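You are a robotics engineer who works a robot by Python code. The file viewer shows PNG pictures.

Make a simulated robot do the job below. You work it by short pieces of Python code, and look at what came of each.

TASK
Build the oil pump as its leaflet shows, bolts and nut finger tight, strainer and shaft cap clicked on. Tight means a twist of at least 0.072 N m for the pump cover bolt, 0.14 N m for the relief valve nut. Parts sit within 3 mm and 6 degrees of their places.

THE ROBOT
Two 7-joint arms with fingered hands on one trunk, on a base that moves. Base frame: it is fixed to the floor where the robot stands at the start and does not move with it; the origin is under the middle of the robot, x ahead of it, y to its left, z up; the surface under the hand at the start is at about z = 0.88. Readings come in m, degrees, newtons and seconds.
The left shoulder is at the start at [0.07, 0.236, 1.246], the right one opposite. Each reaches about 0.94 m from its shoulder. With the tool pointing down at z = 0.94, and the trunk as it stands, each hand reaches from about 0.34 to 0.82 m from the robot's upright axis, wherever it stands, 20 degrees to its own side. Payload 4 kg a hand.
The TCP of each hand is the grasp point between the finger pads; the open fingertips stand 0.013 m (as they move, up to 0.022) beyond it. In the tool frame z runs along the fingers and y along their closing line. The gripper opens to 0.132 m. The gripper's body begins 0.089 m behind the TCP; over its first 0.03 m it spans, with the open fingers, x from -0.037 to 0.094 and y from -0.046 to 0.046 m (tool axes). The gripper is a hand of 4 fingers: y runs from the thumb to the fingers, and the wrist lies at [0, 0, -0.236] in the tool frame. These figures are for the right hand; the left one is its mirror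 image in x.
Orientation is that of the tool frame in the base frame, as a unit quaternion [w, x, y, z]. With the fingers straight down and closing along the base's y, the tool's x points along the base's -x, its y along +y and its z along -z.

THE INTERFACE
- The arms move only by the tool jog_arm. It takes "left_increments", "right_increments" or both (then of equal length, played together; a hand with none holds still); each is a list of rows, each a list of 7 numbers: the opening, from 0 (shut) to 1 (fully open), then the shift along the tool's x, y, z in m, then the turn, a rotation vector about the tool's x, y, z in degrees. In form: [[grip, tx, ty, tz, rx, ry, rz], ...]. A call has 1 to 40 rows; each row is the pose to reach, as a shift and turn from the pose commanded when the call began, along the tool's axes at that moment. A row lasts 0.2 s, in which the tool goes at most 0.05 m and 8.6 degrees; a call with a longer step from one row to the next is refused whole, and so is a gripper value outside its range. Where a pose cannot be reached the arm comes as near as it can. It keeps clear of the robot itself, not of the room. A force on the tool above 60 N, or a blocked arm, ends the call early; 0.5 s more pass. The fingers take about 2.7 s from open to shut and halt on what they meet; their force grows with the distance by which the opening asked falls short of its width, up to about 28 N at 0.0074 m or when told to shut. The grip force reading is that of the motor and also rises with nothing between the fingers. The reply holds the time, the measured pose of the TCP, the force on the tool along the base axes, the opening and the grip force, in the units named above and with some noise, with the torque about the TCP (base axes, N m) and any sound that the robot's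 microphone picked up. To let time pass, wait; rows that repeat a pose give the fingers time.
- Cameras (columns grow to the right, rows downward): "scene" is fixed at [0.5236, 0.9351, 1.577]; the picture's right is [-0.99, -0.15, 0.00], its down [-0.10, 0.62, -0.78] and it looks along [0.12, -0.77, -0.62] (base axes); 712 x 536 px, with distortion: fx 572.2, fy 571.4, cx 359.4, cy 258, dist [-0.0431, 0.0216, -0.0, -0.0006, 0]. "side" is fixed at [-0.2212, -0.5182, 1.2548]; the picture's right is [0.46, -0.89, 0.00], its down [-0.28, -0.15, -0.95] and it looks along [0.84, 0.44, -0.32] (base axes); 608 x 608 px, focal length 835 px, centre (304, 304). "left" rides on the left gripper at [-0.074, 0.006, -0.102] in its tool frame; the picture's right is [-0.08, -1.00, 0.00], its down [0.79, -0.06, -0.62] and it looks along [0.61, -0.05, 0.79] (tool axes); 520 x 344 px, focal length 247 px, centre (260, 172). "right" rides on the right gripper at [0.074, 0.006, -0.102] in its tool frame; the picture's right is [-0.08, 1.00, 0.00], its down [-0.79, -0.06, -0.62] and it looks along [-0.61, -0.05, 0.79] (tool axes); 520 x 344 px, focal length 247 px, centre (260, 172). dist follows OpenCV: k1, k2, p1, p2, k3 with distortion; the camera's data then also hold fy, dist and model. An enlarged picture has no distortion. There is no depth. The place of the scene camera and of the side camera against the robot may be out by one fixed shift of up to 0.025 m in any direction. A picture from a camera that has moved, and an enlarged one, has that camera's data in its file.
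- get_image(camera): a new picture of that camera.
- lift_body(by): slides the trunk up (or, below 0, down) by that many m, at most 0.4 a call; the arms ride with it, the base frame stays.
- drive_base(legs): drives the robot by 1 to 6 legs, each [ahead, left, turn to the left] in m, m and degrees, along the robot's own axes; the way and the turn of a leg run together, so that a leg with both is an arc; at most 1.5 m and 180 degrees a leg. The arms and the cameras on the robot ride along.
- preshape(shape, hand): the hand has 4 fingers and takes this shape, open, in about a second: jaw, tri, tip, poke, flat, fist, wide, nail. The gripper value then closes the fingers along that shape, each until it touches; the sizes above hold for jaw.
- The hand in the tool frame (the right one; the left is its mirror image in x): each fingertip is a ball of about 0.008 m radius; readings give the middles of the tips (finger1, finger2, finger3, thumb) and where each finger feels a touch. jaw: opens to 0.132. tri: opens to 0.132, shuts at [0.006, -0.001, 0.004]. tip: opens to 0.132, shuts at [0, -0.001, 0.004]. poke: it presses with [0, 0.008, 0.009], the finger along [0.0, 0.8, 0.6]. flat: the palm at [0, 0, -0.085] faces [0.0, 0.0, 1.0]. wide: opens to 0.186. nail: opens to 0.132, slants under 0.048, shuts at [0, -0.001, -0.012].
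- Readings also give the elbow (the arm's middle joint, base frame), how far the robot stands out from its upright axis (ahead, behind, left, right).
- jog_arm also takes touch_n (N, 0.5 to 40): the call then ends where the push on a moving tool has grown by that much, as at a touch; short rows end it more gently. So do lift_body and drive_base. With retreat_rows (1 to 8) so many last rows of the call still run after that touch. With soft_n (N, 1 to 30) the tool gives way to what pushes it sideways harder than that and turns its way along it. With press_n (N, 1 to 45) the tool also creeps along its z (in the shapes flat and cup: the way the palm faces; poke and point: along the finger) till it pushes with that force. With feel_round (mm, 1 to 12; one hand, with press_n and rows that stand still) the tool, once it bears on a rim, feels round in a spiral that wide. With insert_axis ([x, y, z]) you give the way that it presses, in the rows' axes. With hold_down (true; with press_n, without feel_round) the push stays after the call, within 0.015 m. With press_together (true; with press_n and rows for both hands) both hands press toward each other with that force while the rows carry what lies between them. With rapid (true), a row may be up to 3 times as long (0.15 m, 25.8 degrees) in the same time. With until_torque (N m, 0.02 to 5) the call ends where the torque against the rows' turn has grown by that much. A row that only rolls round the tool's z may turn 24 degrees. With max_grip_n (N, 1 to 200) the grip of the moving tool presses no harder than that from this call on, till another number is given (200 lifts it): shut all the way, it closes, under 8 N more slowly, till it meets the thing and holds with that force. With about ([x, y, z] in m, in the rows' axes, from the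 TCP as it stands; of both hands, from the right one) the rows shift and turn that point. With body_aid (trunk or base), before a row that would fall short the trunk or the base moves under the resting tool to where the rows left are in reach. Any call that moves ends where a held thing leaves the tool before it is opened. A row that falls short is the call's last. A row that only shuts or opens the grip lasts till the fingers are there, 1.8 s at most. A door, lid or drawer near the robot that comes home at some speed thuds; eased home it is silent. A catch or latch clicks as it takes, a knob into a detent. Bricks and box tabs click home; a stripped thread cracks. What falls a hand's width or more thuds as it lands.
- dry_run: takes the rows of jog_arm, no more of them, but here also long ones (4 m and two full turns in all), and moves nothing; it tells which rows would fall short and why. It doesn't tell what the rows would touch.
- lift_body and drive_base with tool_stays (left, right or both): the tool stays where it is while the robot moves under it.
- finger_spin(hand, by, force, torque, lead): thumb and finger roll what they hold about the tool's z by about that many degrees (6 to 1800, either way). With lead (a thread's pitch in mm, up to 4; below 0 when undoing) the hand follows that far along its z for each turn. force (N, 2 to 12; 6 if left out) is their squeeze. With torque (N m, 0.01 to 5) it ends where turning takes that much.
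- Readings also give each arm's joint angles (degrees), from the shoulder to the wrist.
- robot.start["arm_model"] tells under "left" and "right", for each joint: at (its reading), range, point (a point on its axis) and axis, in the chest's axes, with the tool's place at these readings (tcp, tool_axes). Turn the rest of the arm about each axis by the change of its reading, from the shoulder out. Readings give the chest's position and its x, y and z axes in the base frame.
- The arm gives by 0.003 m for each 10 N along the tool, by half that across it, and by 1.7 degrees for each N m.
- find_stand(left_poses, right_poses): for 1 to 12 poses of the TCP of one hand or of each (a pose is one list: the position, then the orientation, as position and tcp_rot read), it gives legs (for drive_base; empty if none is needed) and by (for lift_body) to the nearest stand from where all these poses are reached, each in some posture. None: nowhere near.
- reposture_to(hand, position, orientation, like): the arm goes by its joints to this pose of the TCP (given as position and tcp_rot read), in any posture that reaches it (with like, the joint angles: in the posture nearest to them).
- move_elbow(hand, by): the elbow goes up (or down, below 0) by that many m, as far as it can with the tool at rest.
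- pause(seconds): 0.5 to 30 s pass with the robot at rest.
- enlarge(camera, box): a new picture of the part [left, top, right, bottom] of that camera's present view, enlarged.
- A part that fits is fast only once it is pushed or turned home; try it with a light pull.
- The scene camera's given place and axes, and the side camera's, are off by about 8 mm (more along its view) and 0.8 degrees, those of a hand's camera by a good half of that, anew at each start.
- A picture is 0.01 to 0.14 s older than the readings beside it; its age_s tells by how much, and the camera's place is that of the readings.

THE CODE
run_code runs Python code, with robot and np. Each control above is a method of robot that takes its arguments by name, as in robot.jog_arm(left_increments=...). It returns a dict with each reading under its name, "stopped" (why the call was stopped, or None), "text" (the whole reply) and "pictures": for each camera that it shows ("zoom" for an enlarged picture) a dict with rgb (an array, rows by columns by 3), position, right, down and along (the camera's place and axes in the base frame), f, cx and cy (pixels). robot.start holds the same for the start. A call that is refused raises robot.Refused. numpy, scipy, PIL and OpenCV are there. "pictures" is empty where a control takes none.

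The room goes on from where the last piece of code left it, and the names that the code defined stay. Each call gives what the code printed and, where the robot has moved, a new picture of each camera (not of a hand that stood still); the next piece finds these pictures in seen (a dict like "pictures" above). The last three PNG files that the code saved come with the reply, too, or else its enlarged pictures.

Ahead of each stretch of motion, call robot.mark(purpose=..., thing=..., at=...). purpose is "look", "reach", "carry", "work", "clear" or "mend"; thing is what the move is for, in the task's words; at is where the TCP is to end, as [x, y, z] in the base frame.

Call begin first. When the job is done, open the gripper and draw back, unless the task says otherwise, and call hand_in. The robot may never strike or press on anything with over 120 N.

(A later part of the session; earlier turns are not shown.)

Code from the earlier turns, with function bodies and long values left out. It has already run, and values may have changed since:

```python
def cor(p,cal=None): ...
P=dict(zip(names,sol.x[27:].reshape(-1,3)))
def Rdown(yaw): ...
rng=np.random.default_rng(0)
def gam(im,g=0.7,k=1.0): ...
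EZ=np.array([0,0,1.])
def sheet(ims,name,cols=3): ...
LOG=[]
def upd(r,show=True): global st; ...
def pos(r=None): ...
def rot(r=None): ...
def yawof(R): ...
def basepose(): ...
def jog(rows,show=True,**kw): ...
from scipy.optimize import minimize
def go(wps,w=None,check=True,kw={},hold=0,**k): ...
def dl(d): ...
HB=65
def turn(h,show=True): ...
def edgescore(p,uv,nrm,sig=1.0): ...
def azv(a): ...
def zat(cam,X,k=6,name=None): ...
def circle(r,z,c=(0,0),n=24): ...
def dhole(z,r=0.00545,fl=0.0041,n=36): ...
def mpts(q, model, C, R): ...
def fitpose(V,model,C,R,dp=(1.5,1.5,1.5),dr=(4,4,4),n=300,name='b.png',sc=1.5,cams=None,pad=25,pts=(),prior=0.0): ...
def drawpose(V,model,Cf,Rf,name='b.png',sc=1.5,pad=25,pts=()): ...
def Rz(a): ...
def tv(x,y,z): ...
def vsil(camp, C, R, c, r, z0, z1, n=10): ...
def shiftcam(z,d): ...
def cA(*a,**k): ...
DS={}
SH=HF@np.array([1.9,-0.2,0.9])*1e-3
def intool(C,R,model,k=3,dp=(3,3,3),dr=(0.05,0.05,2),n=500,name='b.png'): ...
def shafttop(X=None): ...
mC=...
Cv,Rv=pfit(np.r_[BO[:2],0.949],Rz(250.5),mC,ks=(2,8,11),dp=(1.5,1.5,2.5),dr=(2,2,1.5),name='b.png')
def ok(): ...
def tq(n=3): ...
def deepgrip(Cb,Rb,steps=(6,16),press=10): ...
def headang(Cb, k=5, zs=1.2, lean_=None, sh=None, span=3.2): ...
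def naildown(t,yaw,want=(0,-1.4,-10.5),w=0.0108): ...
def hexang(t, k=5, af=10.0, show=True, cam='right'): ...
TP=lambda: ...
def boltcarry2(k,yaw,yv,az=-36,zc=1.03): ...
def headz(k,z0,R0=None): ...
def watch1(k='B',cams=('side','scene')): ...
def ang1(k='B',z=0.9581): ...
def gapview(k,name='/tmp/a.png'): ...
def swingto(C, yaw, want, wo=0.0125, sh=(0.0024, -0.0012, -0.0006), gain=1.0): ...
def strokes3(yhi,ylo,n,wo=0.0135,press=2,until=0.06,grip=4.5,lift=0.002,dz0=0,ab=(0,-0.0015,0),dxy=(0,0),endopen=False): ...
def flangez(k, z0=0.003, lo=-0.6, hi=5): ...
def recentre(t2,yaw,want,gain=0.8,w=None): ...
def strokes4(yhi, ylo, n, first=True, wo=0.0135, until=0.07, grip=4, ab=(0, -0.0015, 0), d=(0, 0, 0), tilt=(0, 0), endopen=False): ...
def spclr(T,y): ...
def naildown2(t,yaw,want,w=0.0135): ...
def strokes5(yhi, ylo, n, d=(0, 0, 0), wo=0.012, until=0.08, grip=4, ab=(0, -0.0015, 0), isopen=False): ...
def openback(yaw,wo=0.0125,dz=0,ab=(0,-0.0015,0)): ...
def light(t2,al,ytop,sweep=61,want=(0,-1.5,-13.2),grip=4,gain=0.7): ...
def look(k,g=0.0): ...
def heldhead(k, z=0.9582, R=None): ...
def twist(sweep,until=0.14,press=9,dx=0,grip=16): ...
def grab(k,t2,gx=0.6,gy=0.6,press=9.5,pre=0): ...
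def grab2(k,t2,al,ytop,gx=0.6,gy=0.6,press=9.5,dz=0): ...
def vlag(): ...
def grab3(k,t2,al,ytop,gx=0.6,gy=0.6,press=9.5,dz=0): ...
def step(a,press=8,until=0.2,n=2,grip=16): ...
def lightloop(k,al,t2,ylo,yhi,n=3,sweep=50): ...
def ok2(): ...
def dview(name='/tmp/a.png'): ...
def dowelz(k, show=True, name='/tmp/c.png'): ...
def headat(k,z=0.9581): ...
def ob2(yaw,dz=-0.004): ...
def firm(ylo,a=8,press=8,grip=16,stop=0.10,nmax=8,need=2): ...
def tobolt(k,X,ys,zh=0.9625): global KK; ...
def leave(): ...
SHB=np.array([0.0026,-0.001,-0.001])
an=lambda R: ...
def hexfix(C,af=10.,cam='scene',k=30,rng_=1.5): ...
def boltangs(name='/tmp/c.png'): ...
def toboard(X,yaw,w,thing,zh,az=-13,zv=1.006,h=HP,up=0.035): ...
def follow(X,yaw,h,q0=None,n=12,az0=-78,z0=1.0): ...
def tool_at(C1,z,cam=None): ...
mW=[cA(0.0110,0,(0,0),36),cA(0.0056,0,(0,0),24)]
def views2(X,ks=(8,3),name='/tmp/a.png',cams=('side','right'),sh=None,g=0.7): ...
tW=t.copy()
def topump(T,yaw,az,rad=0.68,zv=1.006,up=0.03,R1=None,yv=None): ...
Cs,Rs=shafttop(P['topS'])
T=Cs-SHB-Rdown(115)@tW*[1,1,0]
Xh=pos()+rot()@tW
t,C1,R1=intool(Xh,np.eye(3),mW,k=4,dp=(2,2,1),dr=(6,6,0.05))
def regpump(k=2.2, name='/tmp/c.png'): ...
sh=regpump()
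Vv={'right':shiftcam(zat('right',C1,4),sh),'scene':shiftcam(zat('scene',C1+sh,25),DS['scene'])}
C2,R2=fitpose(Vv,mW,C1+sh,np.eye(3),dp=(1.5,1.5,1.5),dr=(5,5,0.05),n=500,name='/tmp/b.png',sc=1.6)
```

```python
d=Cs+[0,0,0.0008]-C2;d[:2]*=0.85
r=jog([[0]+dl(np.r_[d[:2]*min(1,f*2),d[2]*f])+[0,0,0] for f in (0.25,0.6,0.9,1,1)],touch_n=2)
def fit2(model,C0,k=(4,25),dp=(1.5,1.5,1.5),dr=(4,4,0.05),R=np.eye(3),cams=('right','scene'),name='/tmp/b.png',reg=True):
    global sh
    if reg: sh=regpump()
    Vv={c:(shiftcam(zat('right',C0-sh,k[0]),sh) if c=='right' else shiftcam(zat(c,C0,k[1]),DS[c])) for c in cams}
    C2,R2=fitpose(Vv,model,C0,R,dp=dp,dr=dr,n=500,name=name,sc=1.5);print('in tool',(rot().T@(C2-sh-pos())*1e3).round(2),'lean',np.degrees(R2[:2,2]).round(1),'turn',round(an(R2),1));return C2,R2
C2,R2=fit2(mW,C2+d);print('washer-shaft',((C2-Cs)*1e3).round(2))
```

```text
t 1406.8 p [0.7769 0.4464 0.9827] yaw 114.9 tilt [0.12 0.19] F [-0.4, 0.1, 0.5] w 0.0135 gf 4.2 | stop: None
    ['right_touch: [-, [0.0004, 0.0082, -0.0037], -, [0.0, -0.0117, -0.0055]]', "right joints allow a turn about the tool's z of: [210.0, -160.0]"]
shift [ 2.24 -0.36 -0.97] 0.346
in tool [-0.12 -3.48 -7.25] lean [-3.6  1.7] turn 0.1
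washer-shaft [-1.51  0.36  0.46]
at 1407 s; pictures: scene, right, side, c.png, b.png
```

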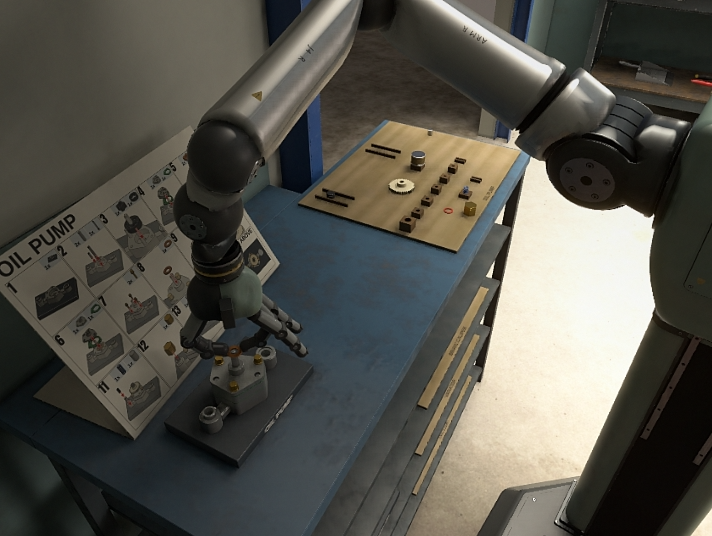

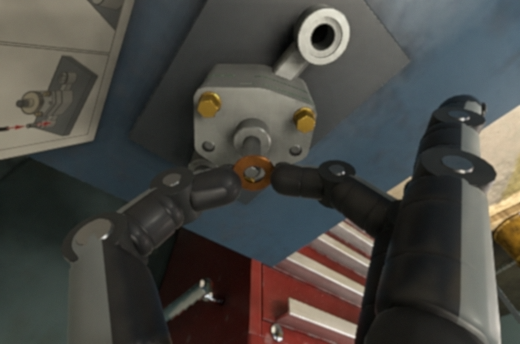

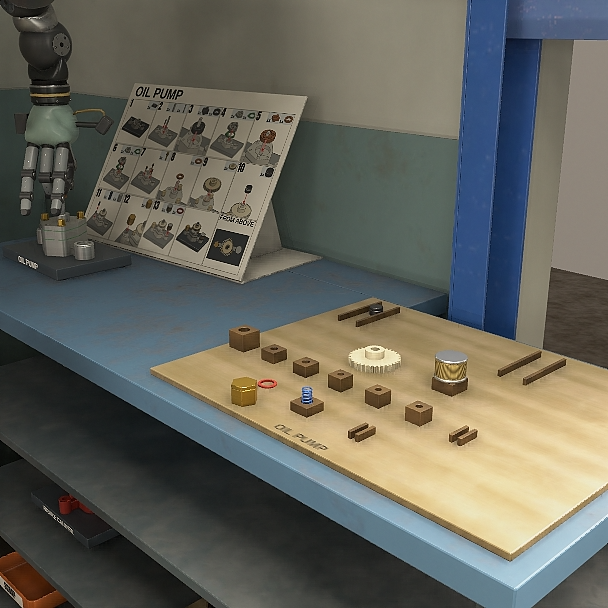

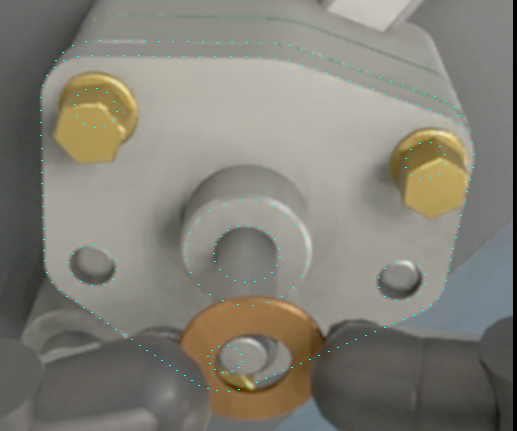

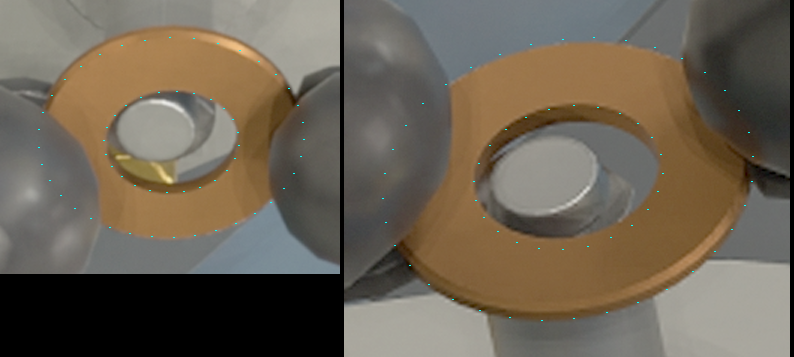

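```python
d=Cs-C2;d[:2]*=0.7;d[2]=-0.0003
r=jog([[0]+dl(d*f)+[0,0,0] for f in (0.5,1,1,1)])
C2,R2=fit2(mW,C2+d);print('washer-shaft',((C2-Cs)*1e3).round(2))
```

```text
t 1407.6 p [0.7795 0.4475 0.9849] yaw 114.9 tilt [0.06 0.1 ] F [0.2, 0.1, -0.1] w 0.0133 gf 4.0 | stop: None
    ['left_mean force: [0.28, 0.05, -0.72]', 'right_mean force: [0.14, -0.4, -0.06]', 'right_touch: [-, [0.0001, 0.0077, -0.0039], -, [-0.0002, -0.0132, -0.0043]]', "right joints allow a turn about the tool's z of: [210.0, -160.0]"]
shift [ 1.36 -1.4  -1.21] 0.353
in tool [-0.31 -3.79 -6.22] lean [-1.1 -2.7] turn -0.1
washer-shaft [0.42 0.74 1.39]
at 1408 s; pictures: scene, side, c.png, b.png
```

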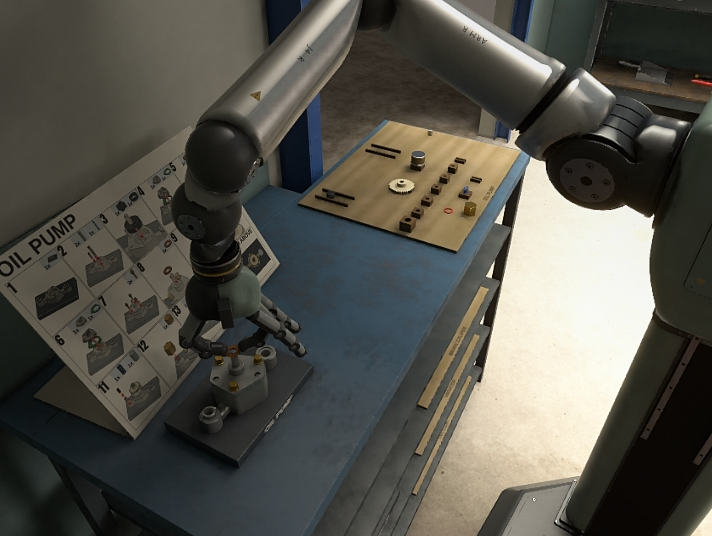

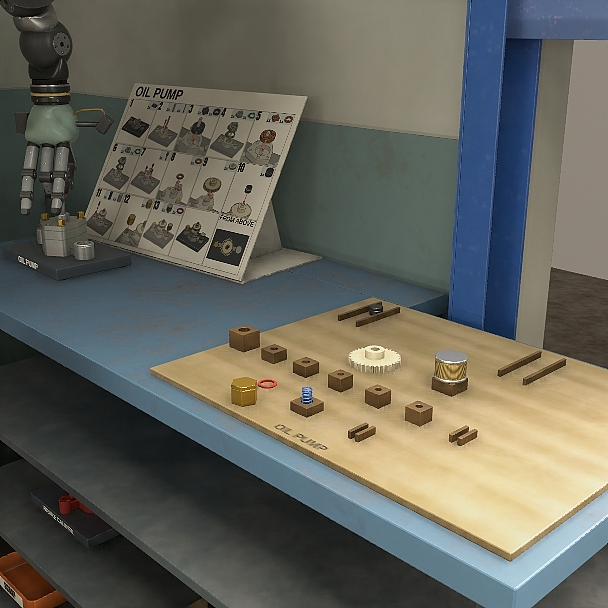

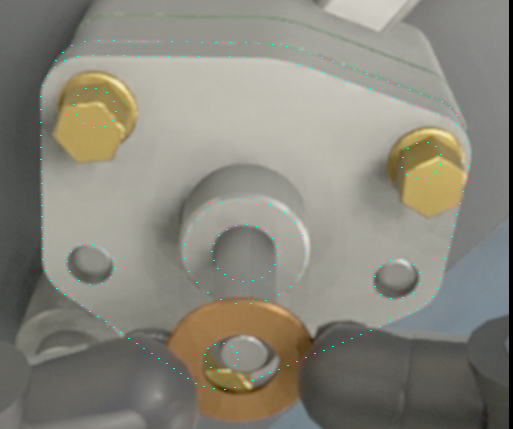

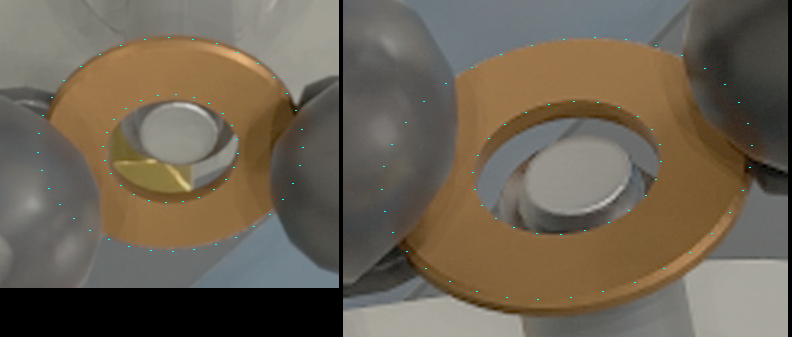

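```python
d=Cs-C2;d[:2]*=0.45
dz=C2[2]-(0.9607+0.002+0.0005)
zs=[0.0015,0.003,0.0045,0.006,0.009,0.013,0.018,0.023,dz]
r=jog([[0]+dl(np.r_[d[:2],-z])+[0,0,0] for z in zs],touch_n=2);print(TP())
views2(np.r_[Cs[:2],0.972],(12,3),cams=('scene','right'),sh=SHB)
```

```text
t 1409.0 p [0.7786 0.4454 0.982 ] yaw 114.9 tilt [0.12 0.19] F [-0.9, -0.4, 1.5] w 0.0052 gf 3.6 | stop: stopped in row 4 (right hand): the force on the tool changed by as much as was asked; the commanded pose now lies on the row's line, as far along as the tool got
    ['right_touch: [-, -, -, [0.0002, -0.0105, -0.0031]]', "right joints allow a turn about the tool's z of: [210.0, -160.0]", "stopped in row 4 (right hand): the force on the tool changed by as much as was asked; the commanded pose now lies on the row's line, as far along as the tool got"]
[[-0.8, 8.2, -9.5], [0.3, -16.5, -11.3]]
at 1409 s; pictures: scene, right, side, a.png
```

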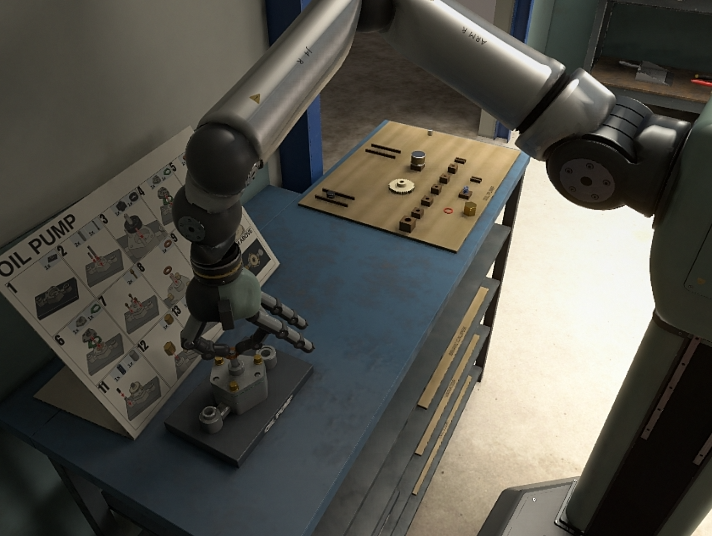

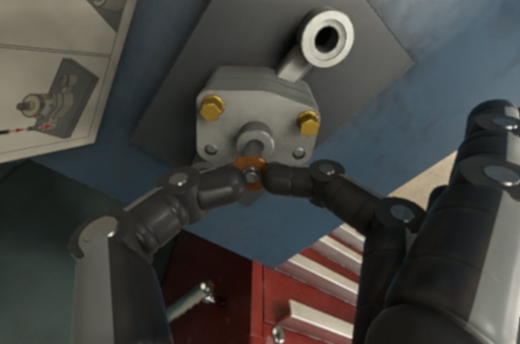

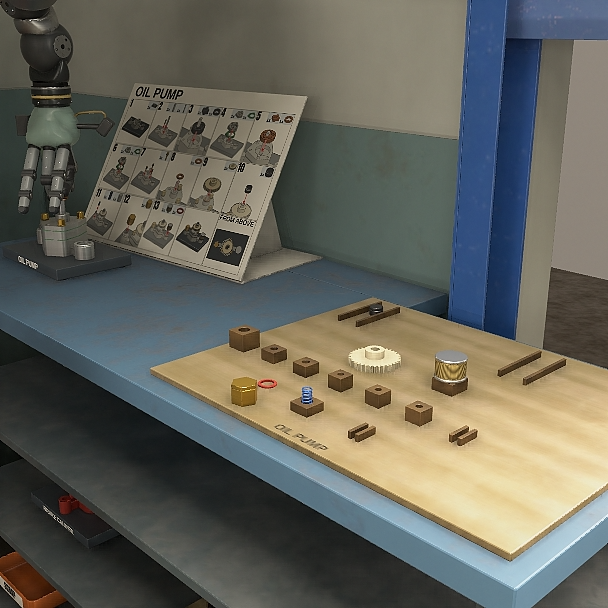

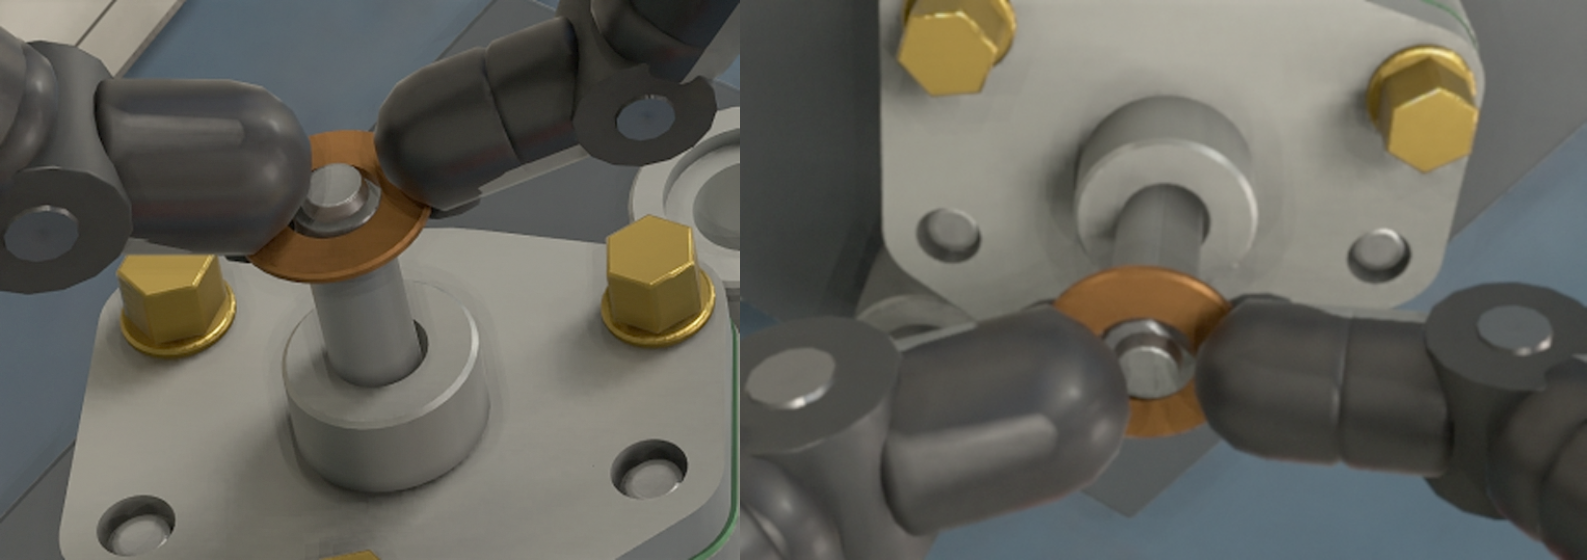

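```python
robot.mark(purpose='clear',thing='washer',at=[float(v) for v in pos()])
r=jog([[0.020/0.132,0,-0.001,0,0,0,0]]*2)
upd(robot.pause(seconds=0.5),False)
views2(np.r_[Cs[:2],0.972],(12,3),cams=('scene','right'),sh=SHB)
```

```text
t 1410.2 p [0.7821 0.4464 0.9824] yaw 114.9 tilt [0.12 0.19] F [0.0, 0.0, 0.0] w 0.0175 gf 0.1 | stop: None
    ["right joints allow a turn about the tool's z of: [210.0, -160.0]"]
at 1411 s; pictures: scene, right, side, a.png
```

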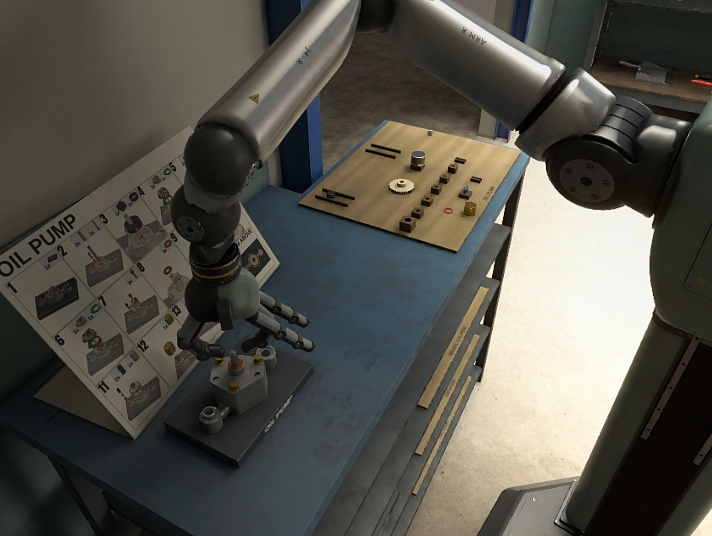

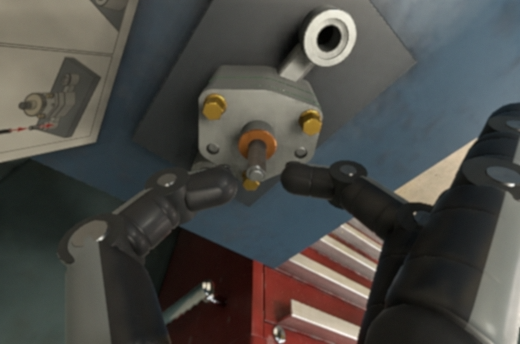

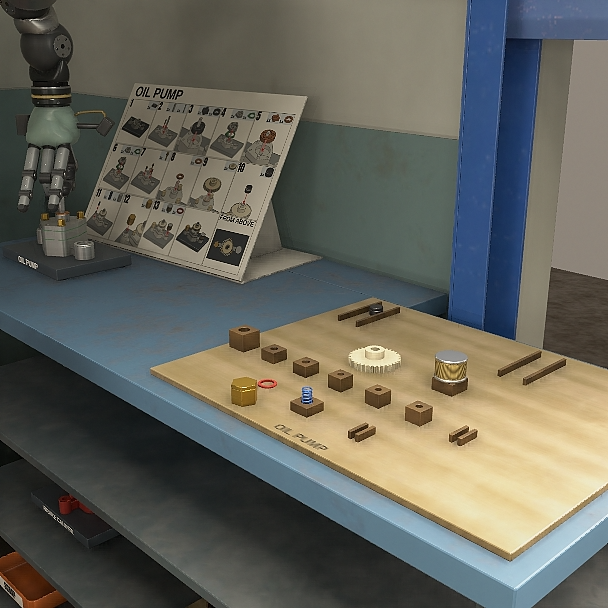

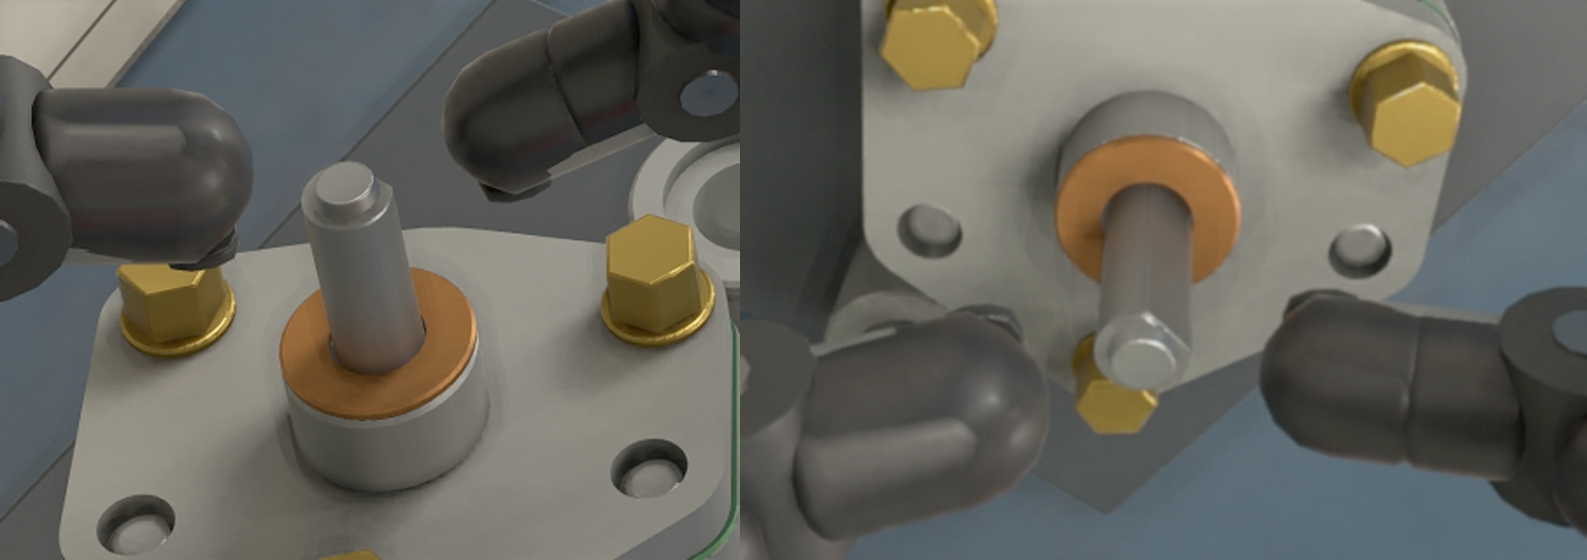

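```python
boltangs()
print([ (r['time_s'],np.round(np.array(r['right_fingertips'])[[0,2]]*1e3).tolist()) for r in LOG[-12:-2:2]])
G0=P['gear']
za=zat('side',G0-[0,0,0.008],9);zb=shiftcam(zat('scene',G0-[0,0,0.008],20),DS['scene'])
sheet([gam(za['rgb'],1.3),gam(zb['rgb'],1.3)],'/tmp/a.png',2)
```

```text
{'A': 27.9, 'B': 47.2, 'D': 23.3}
[(1395.3, [[23.0, 103.0, -12.0], [-23.0, 103.0, -14.0]]), (1397.4, [[23.0, 89.0, -1.0], [-23.0, 88.0, -2.0]]), (1402.9, [[23.0, 89.0, -1.0], [-22.0, 87.0, -1.0]]), (1405.5, [[23.0, 89.0, -1.0], [-22.0, 87.0, -1.0]]), (1407.6, [[23.0, 89.0, -1.0], [-22.0, 87.0, -1.0]])]
at 1411 s; pictures: c.png, a.png
```

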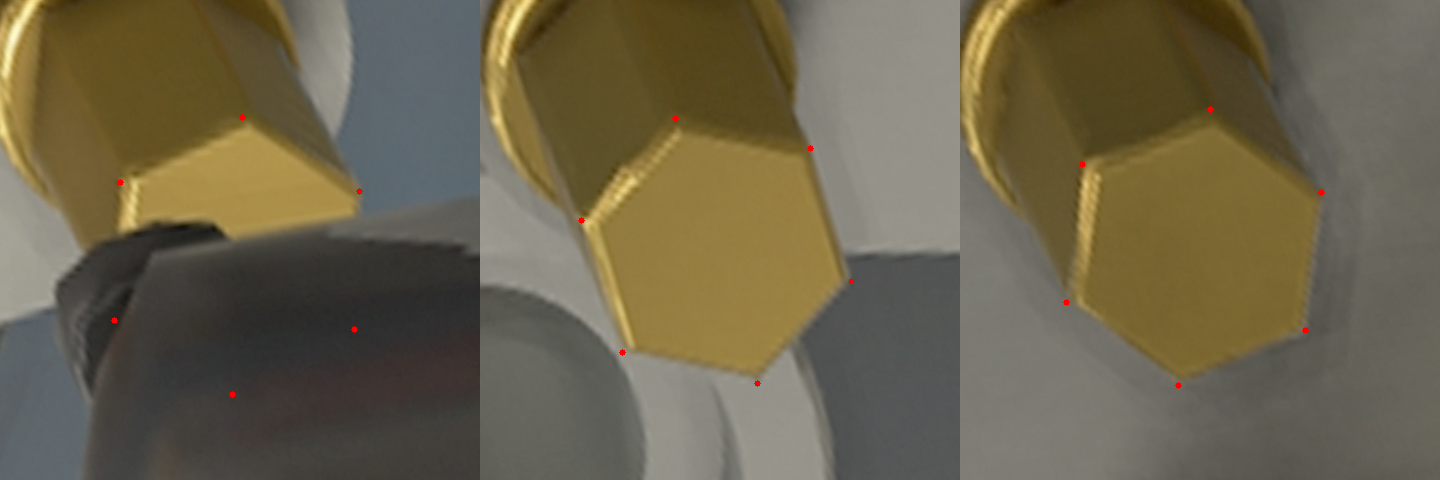

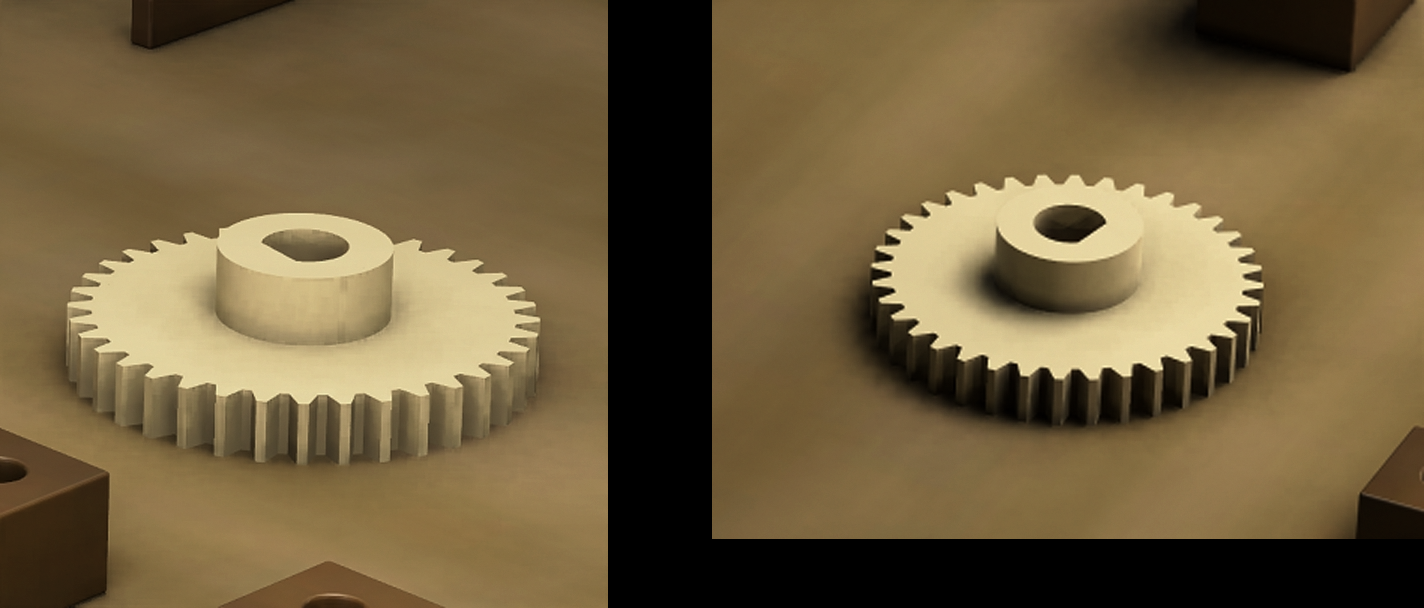

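```python
def gearmodel(rh=0.011,rr=0.0055,fl=0.0042,hh=0.009): return [cA(rh,0,(0,0),36),dhole(0,rr,fl,40)+('all',),circle(rh,-hh,(0,0),36)+('near',)]
Vv={'side':zat('side',G0,22),'scene':shiftcam(zat('scene',G0,40),DS['scene'])}
Cg,Rg=fitpose(Vv,gearmodel(),G0,Rz(151),dp=(2,2,1.5),dr=(0.1,0.1,10),n=700,name='/tmp/a.png',sc=1.5)
print(Cg,an(Rg),np.degrees(Rg[:2,2]))
Q={c:cor(Vv[c]) for c in Vv}
def fg(x):
    M=gearmodel(*(x[4:]*1e-3));return -sum(edgescore(Vv[c],*mpts(Q[c],M,Cg+x[:3]*1e-3,Rz(an(Rg)+x[3]*5)),1.2).mean() for c in Vv)
x0=np.array([0,0,0,0,11,5.5,4.2,9.]);o=minimize(fg,x0,method='Nelder-Mead',options=dict(initial_simplex=x0+np.vstack([np.zeros(8),0.2*np.eye(8)]),xatol=0.01,maxfev=1500));print(o.x.round(2))
mG=gearmodel(*(o.x[4:]*1e-3));Cg=Cg+o.x[:3]*1e-3;Rg=Rz(an(Rg)+o.x[3]*5);GP=o.x[4:];print(Cg,an(Rg));drawpose(Vv,mG,Cg,Rg,'/tmp/a.png',1.5)
Cs,Rs=shafttop(Cs);print(Cs,an(Rs))
```

```text
[ 0.6065 -0.1726  0.9057] 148.8899184641188 [ 0.1075 -0.0775]
[ 0.   -0.   -0.02  0.22 10.99  5.43  4.03  9.03]
[ 0.6065 -0.1726  0.9057] 150.0100056306865
at [-1.29 -2.43 -0.03] lean 2.4 toward 125 turn 242.0
[0.7845 0.4473 0.9883] -118.04856880460237
at 1411 s; pictures: a.png, a.png
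```

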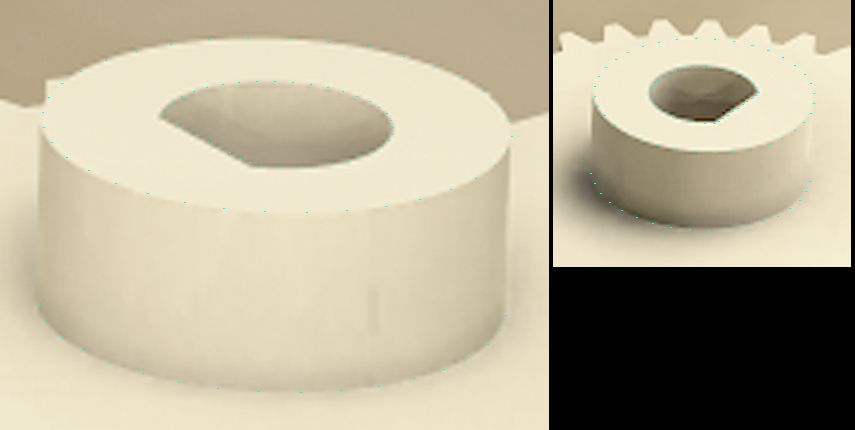

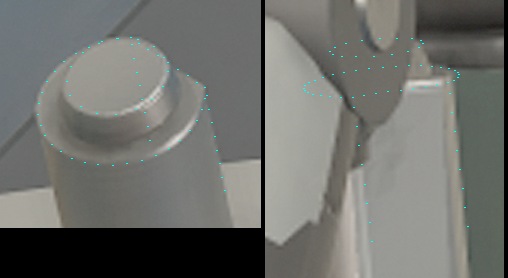

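```python
Cs=np.array([0.7837,0.4472,0.9885])
r=toboard(Cg-SH,-35,0.026,'gear',0.912,az=-8,h=20)
upd(robot.pause(seconds=0.5),False)
t,C1,R1=intool(Cg-SH,Rg,mG,k=3,dp=(4,4,0.6),dr=(0.05,0.05,2))
t,X=tool_at(C1,Cg[2]-SH[2]);print(t*1e3,TP())
Cs,Rs=shafttop(Cs);print(Cs,an(Rs))
```

```text
t 1414.5 p [0.7385 0.2445 1.0061] yaw 9.8 tilt [0. 0.] F [0.2, 0.3, -0.4] w 0.0246 gf 0.0 | stop: None
    ["right joints allow a turn about the tool's z of: [120.0, -240.0]"]
t 1416.9 p [ 0.5076 -0.1721  1.0054] yaw -32.5 tilt [-0.17 -0.19] F [-0.3, -1.2, 0.5] w 0.0246 gf 0.0 | stop: None
t 1419.0 p [ 0.6042 -0.1707  0.9102] yaw -35.1 tilt [0.1  0.33] F [-0.2, 1.2, 0.6] w 0.0246 gf 0.0 | stop: None
    ["right joints allow a turn about the tool's z of: [120.0, -260.0]"]
in tool [-1.36 -0.57  4.41] vs given [ 0.02 -0.69 -0.62] at [0. 0. 0.] lean 0.3 toward -87 turn 149.3
[-0.9172 -0.5328  3.7856] [[0.1, 20.7, -11.6], [0.5, -21.7, -12.9]]
at [-1.53 -2.17  0.24] lean 2.2 toward 132 turn 247.9
[0.7843 0.4476 0.9885] -112.12457885884074
at 1419 s; pictures: scene, right, left, side, b.png, a.png
```

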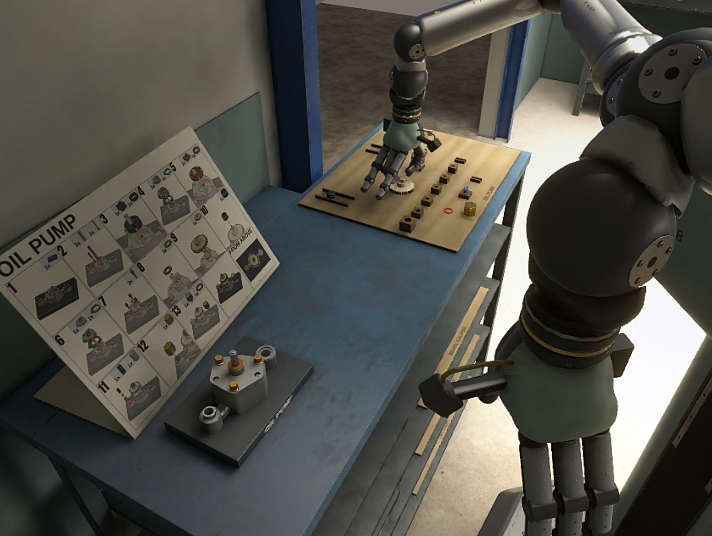

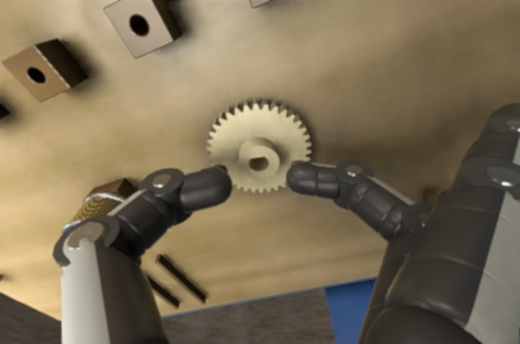

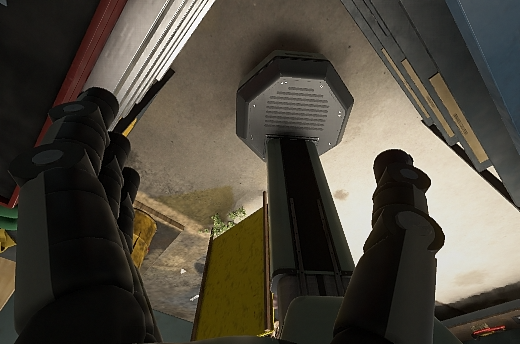

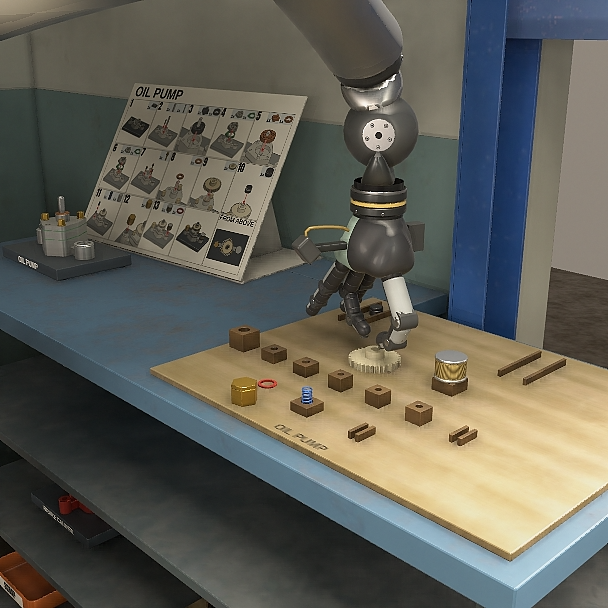

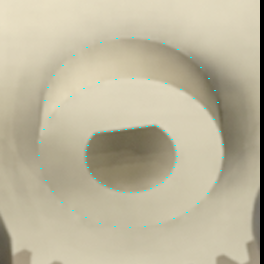

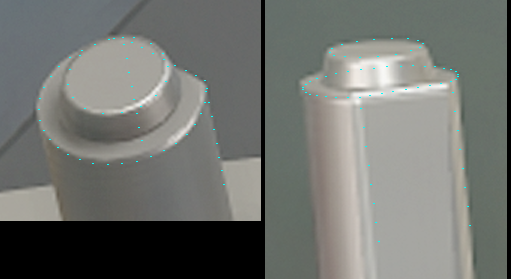

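```python
t=np.array([-1.1,-0.55,4.1])*1e-3;g=0.029/0.132
d=t-np.array([0,-1.0,-3.0])*1e-3;d[:2]*=0.7
r=jog([[g,float(d[0]),float(d[1]),float(d[2]*f),0,0,0] for f in (0.4,0.85,1)])
t,C1,R1=intool(Cg-SH,Rg,mG,k=3,dp=(3,3,0.6),dr=(0.05,0.05,2))
t=(t+tool_at(C1,Cg[2]-SH[2])[0])/2;d=t-np.array([0,-1.0,-14.5])*1e-3;d[:2]*=0.6
r=jog([[g,float(d[0]),float(d[1]),float(d[2]*f),0,0,0] for f in (0.3,0.55,0.7,0.8,0.9,1)],touch_n=2)
t,C1,R1=intool(Cg-SH,Rg,mG,k=3,dp=(3,3,0.6),dr=(0.05,0.05,2));print(TP())
```

```text
t 1420.5 p [ 0.6053 -0.1691  0.906 ] yaw -35.1 tilt [0.18 0.18] F [0.0, -0.1, -0.5] w 0.0284 gf 0.1 | stop: None
    ["right joints allow a turn about the tool's z of: [120.0, -270.0]"]
in tool [-1.23 -1.83 -1.46] vs given [ 0.07 -0.01  0.84] at [0. 0. 0.] lean 0.1 toward 82 turn 149.8
t 1422.5 p [ 0.6061 -0.1714  0.894 ] yaw -35.1 tilt [0.18 0.18] F [-0.2, -0.5, 1.2] w 0.0288 gf 0.2 | stop: stopped in row 6 (right hand): the force on the tool changed by as much as was asked; the commanded pose now lies on the row's line, as far along as the tool got
    ['right_touch: [-, -, -, [-0.0001, -0.0236, -0.0029]]', "right joints allow a turn about the tool's z of: [120.0, -270.0]", "stopped in row 6 (right hand): the force on the tool changed by as much as was asked; the commanded pose now lies on the row's line, as far along as the tool got"]
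in tool [  0.11  -0.81 -13.73] vs given [ 0.54 -0.64  1.12] at [0. 0. 0.] lean 0.2 toward 93 turn 148.6
[[0.5, 23.4, -10.8], [-0.1, -23.8, -12.4]]
at 1422 s; pictures: scene, right, side, b.png
```

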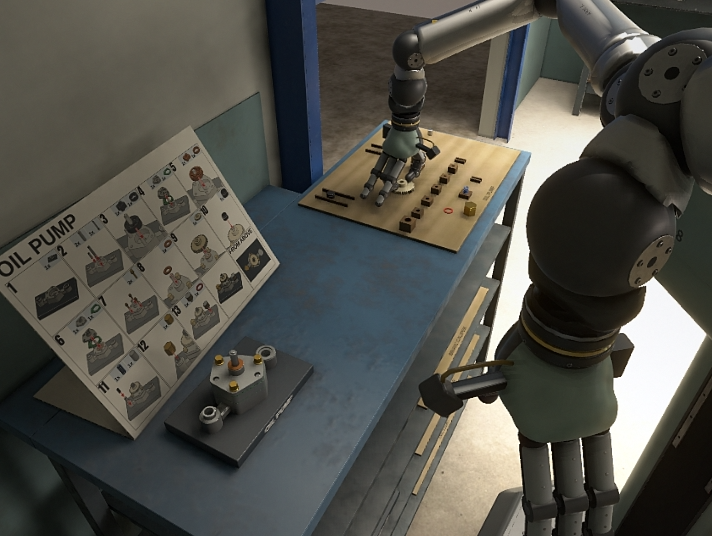

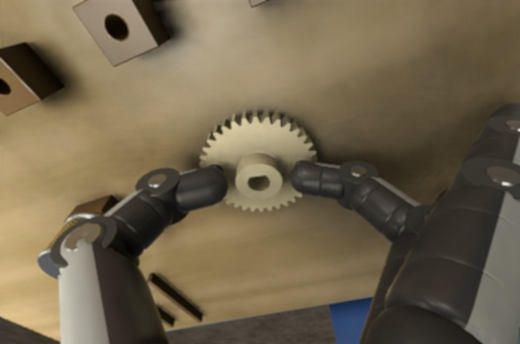

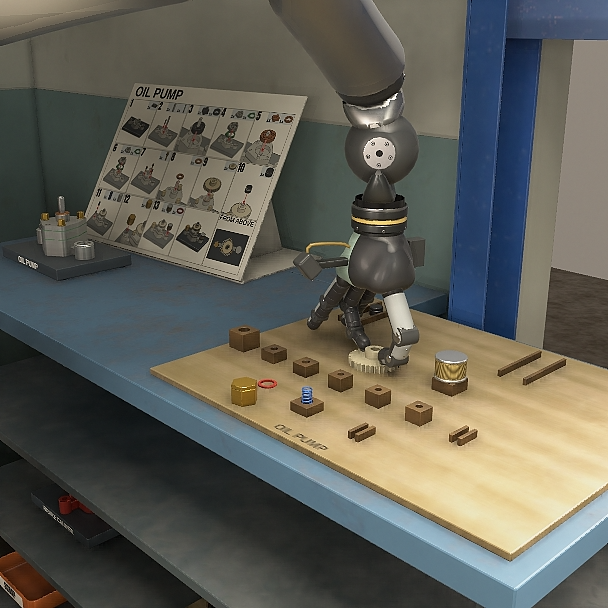

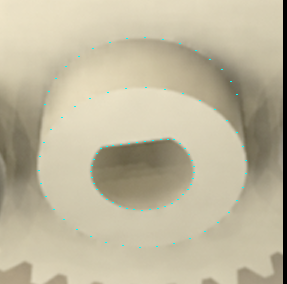

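```python
r=jog([[0,0,0,0,0,0,0]]*2,press_n=2.5,max_grip_n=6);print(TP())
robot.mark(purpose='carry',thing='gear',at=[0.782,0.448,0.967])
r=jog([[0,0,0,-z,0,0,0] for z in (0.002,0.007,0.015,0.023,0.028)]);print(TP())
Xh=pos()+tv(0,-1.2,-12.5)
t,C1,R1=intool(Xh,Rg,mG,k=3,dp=(2,2,1.5),dr=(4,4,4),n=700)
views2(Xh+SH-[0,0,0.005],(8,2.2))
```

```text
t 1424.0 p [ 0.6053 -0.171   0.8933] yaw -35.1 tilt [0.18 0.18] F [0.0, -0.6, 1.7] w 0.0185 gf 6.3 | stop: None
    ['left_mean force: [0.4, 0.09, 0.09]', 'right_mean force: [0.28, 0.38, 1.71]', 'right_touch: [-, [0.0002, 0.0101, -0.0115], [-0.0228, 0.0908, 0.0054], [0.0005, -0.0139, -0.0106]]', "right joints allow a turn about the tool's z of: [120.0, -270.0]"]
[[-0.9, 16.0, -12.5], [0.5, -19.4, -13.4]]
t 1425.5 p [ 0.6057 -0.1716  0.9182] yaw -35.1 tilt [0.18 0.18] F [-0.3, 0.2, -1.3] w 0.0174 gf 6.4 | stop: None
    ['right_touch: [-, [0.0004, 0.0098, -0.0111], -, [0.0009, -0.0119, -0.012]]', "right joints allow a turn about the tool's z of: [120.0, -260.0]"]
[[0.4, 15.9, -11.0], [0.8, -17.7, -13.2]]
in tool [ -0.    -1.68 -13.42] vs given [-0.13 -0.46  0.92] at [0. 0. 0.] lean 0.9 toward -115 turn 148.0
at 1425 s; pictures: scene, right, side, b.png, a.png
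```

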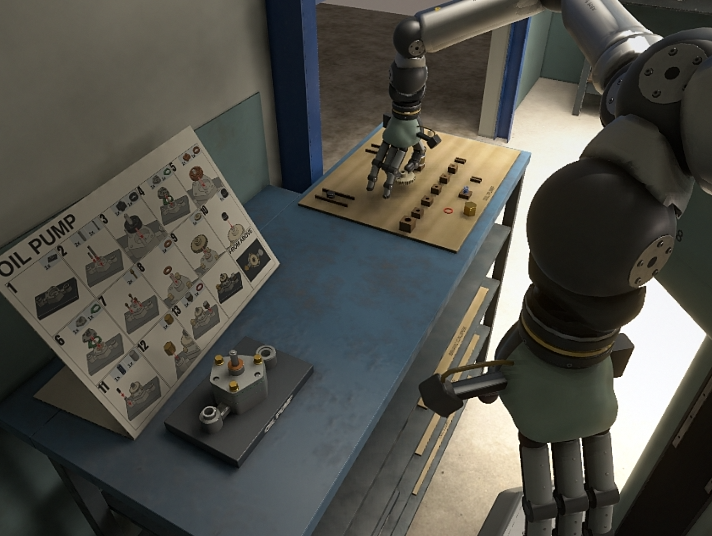

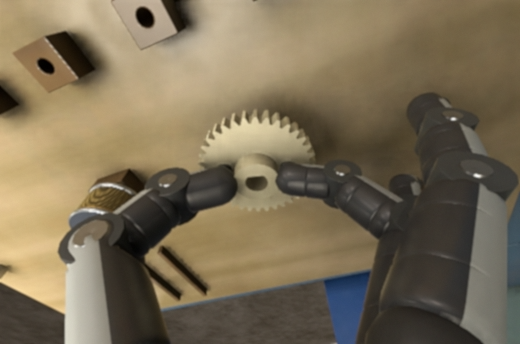

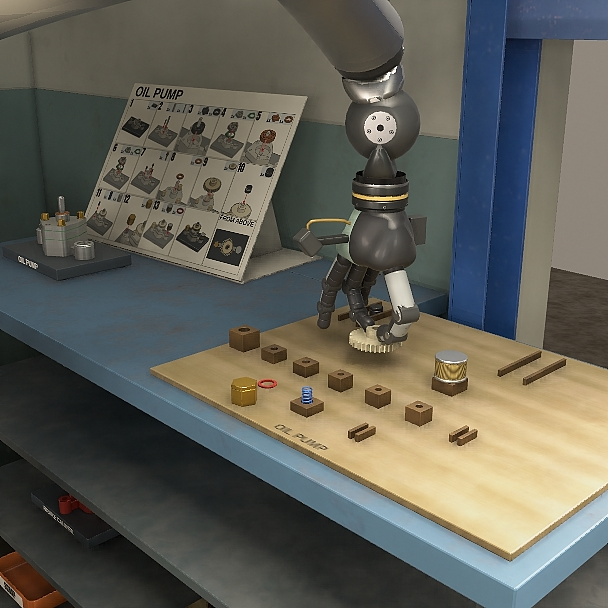

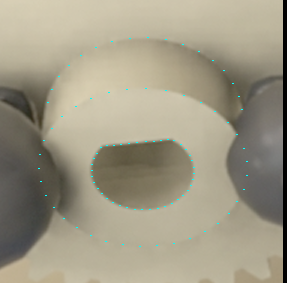

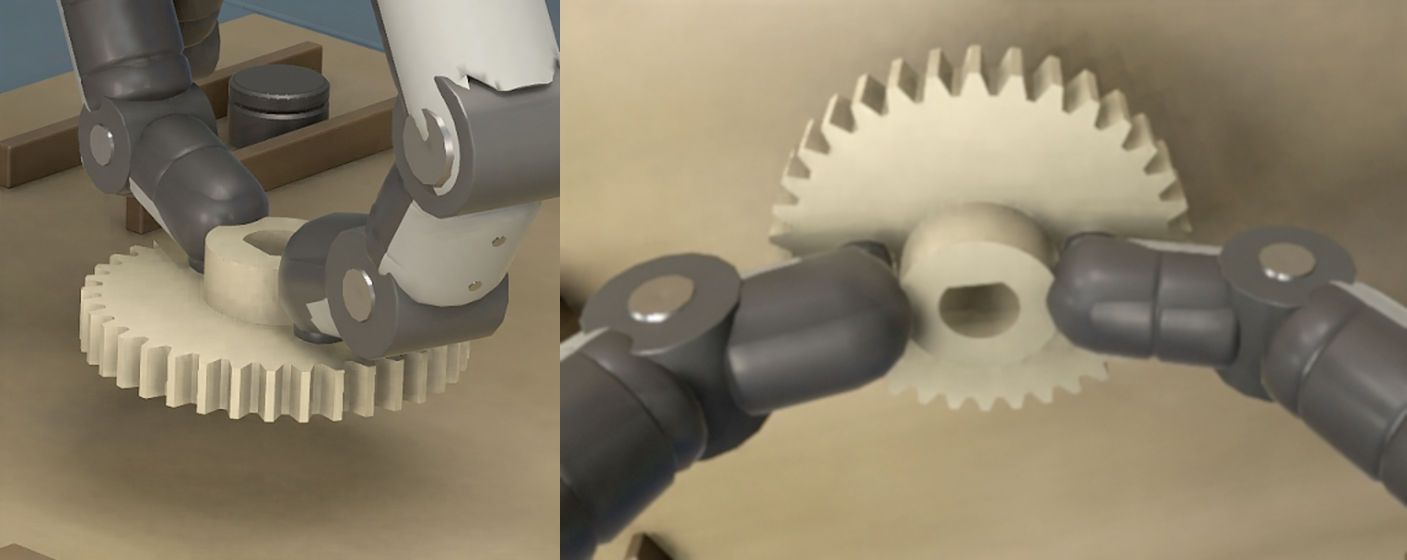

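```python
tG=t.copy();RtG=rot().T@R1
def shaftfit(X,ang):
    Vv={c:shiftcam(zat(c,X-[0,0,0.008],k),DS[c]) for c,k in(('scene',20),('side',30))};Q={c:cor(Vv[c]) for c in Vv};a_=np.arccos(3.8/5.0)
    def M(c,C,R):
        m=[cA(0.003,0,(0,0),16),dhole(-0.0023,0.0049,0.0038,36)+('all',)]+vsil(Q[c]['position'],C,R,(0,0),0.005,-0.020,-0.004,10)
        if c=='side': m+=[(np.c_[np.full(12,0.0038),np.full(12,s_*0.005*np.sin(a_)),np.linspace(-0.022,-0.003,12)],np.tile(EZ,(12,1)).astype(float),'all') for s_ in(1,-1)]
        return m
    def f(x):
        C=X+x[:3]*1e-3;R=Rz(ang+5*x[3]);return -sum(edgescore(Vv[c],*mpts(Q[c],M(c,C,R),C,R),1.3).mean() for c in Vv)
    cs=sorted(rng.uniform(-1,1,(300,4))*[1,1,0.4,1.5],key=f)[:3]
    o=min((minimize(f,c,method='Nelder-Mead',options=dict(initial_simplex=c+np.vstack([np.zeros(4),0.15*np.eye(4)]),xatol=0.01)) for c in cs),key=lambda o:o.fun)
    return X+o.x[:3]*1e-3,ang+5*o.x[3]
Cs,angS=shaftfit(Cs,248.5);print(Cs,angS)
yw=yawof(rot())+angS-an(R1);print(yw)
T=Cs-SHB-Rdown(yw)@tG*[1,1,0];T[2]=0.9965
r=topump(T,yw,-42,zv=1.014)
upd(robot.pause(seconds=0.5),False)
Xh=pos()+rot()@tG;Rh_=rot()@RtG
t,C1,R1=intool(Xh,Rh_,mG,k=3,dp=(1.5,1.5,1),dr=(3,3,3),n=500)
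views2(Cs+[0,0,0.003],(10,10),cams=('side','scene'),sh=SHB)
```

```text
[0.7843 0.4476 0.9886] 243.50049636460173
60.42430026895758
t 1428.2 p [ 0.5978 -0.1217  1.0154] yaw 15.5 tilt [-0.34 -0.05] F [0.2, -0.2, -0.1] w 0.0174 gf 6.4 | stop: None
    ['right_touch: [-, [-0.0005, 0.0102, -0.0113], -, [0.0012, -0.0118, -0.0121]]', "right joints allow a turn about the tool's z of: [160.0, -200.0]"]
t 1430.5 p [0.7689 0.3786 1.0149] yaw 61.3 tilt [ 0.06 -0.1 ] F [0.0, -0.4, -0.4] w 0.017 gf 5.9 | stop: None
    ['right_touch: [-, [0.0006, 0.0103, -0.0107], -, [0.0009, -0.012, -0.0122]]']
t 1432.2 p [0.7826 0.4504 0.9947] yaw 60.3 tilt [0.1  0.06] F [-1.0, -0.1, 0.0] w 0.017 gf 5.8 | stop: None
    ['right_touch: [-, [-0.0005, 0.0098, -0.0112], -, [0.0006, -0.0116, -0.0116]]', "right joints allow a turn about the tool's z of: [150.0, -210.0]"]
in tool [ -0.12  -2.07 -13.55] vs given [0.41 0.04 0.14] at [0. 0. 0.] lean 1.5 toward -25 turn 244.3
at 1433 s; pictures: scene, right, left, side, b.png, a.png
```

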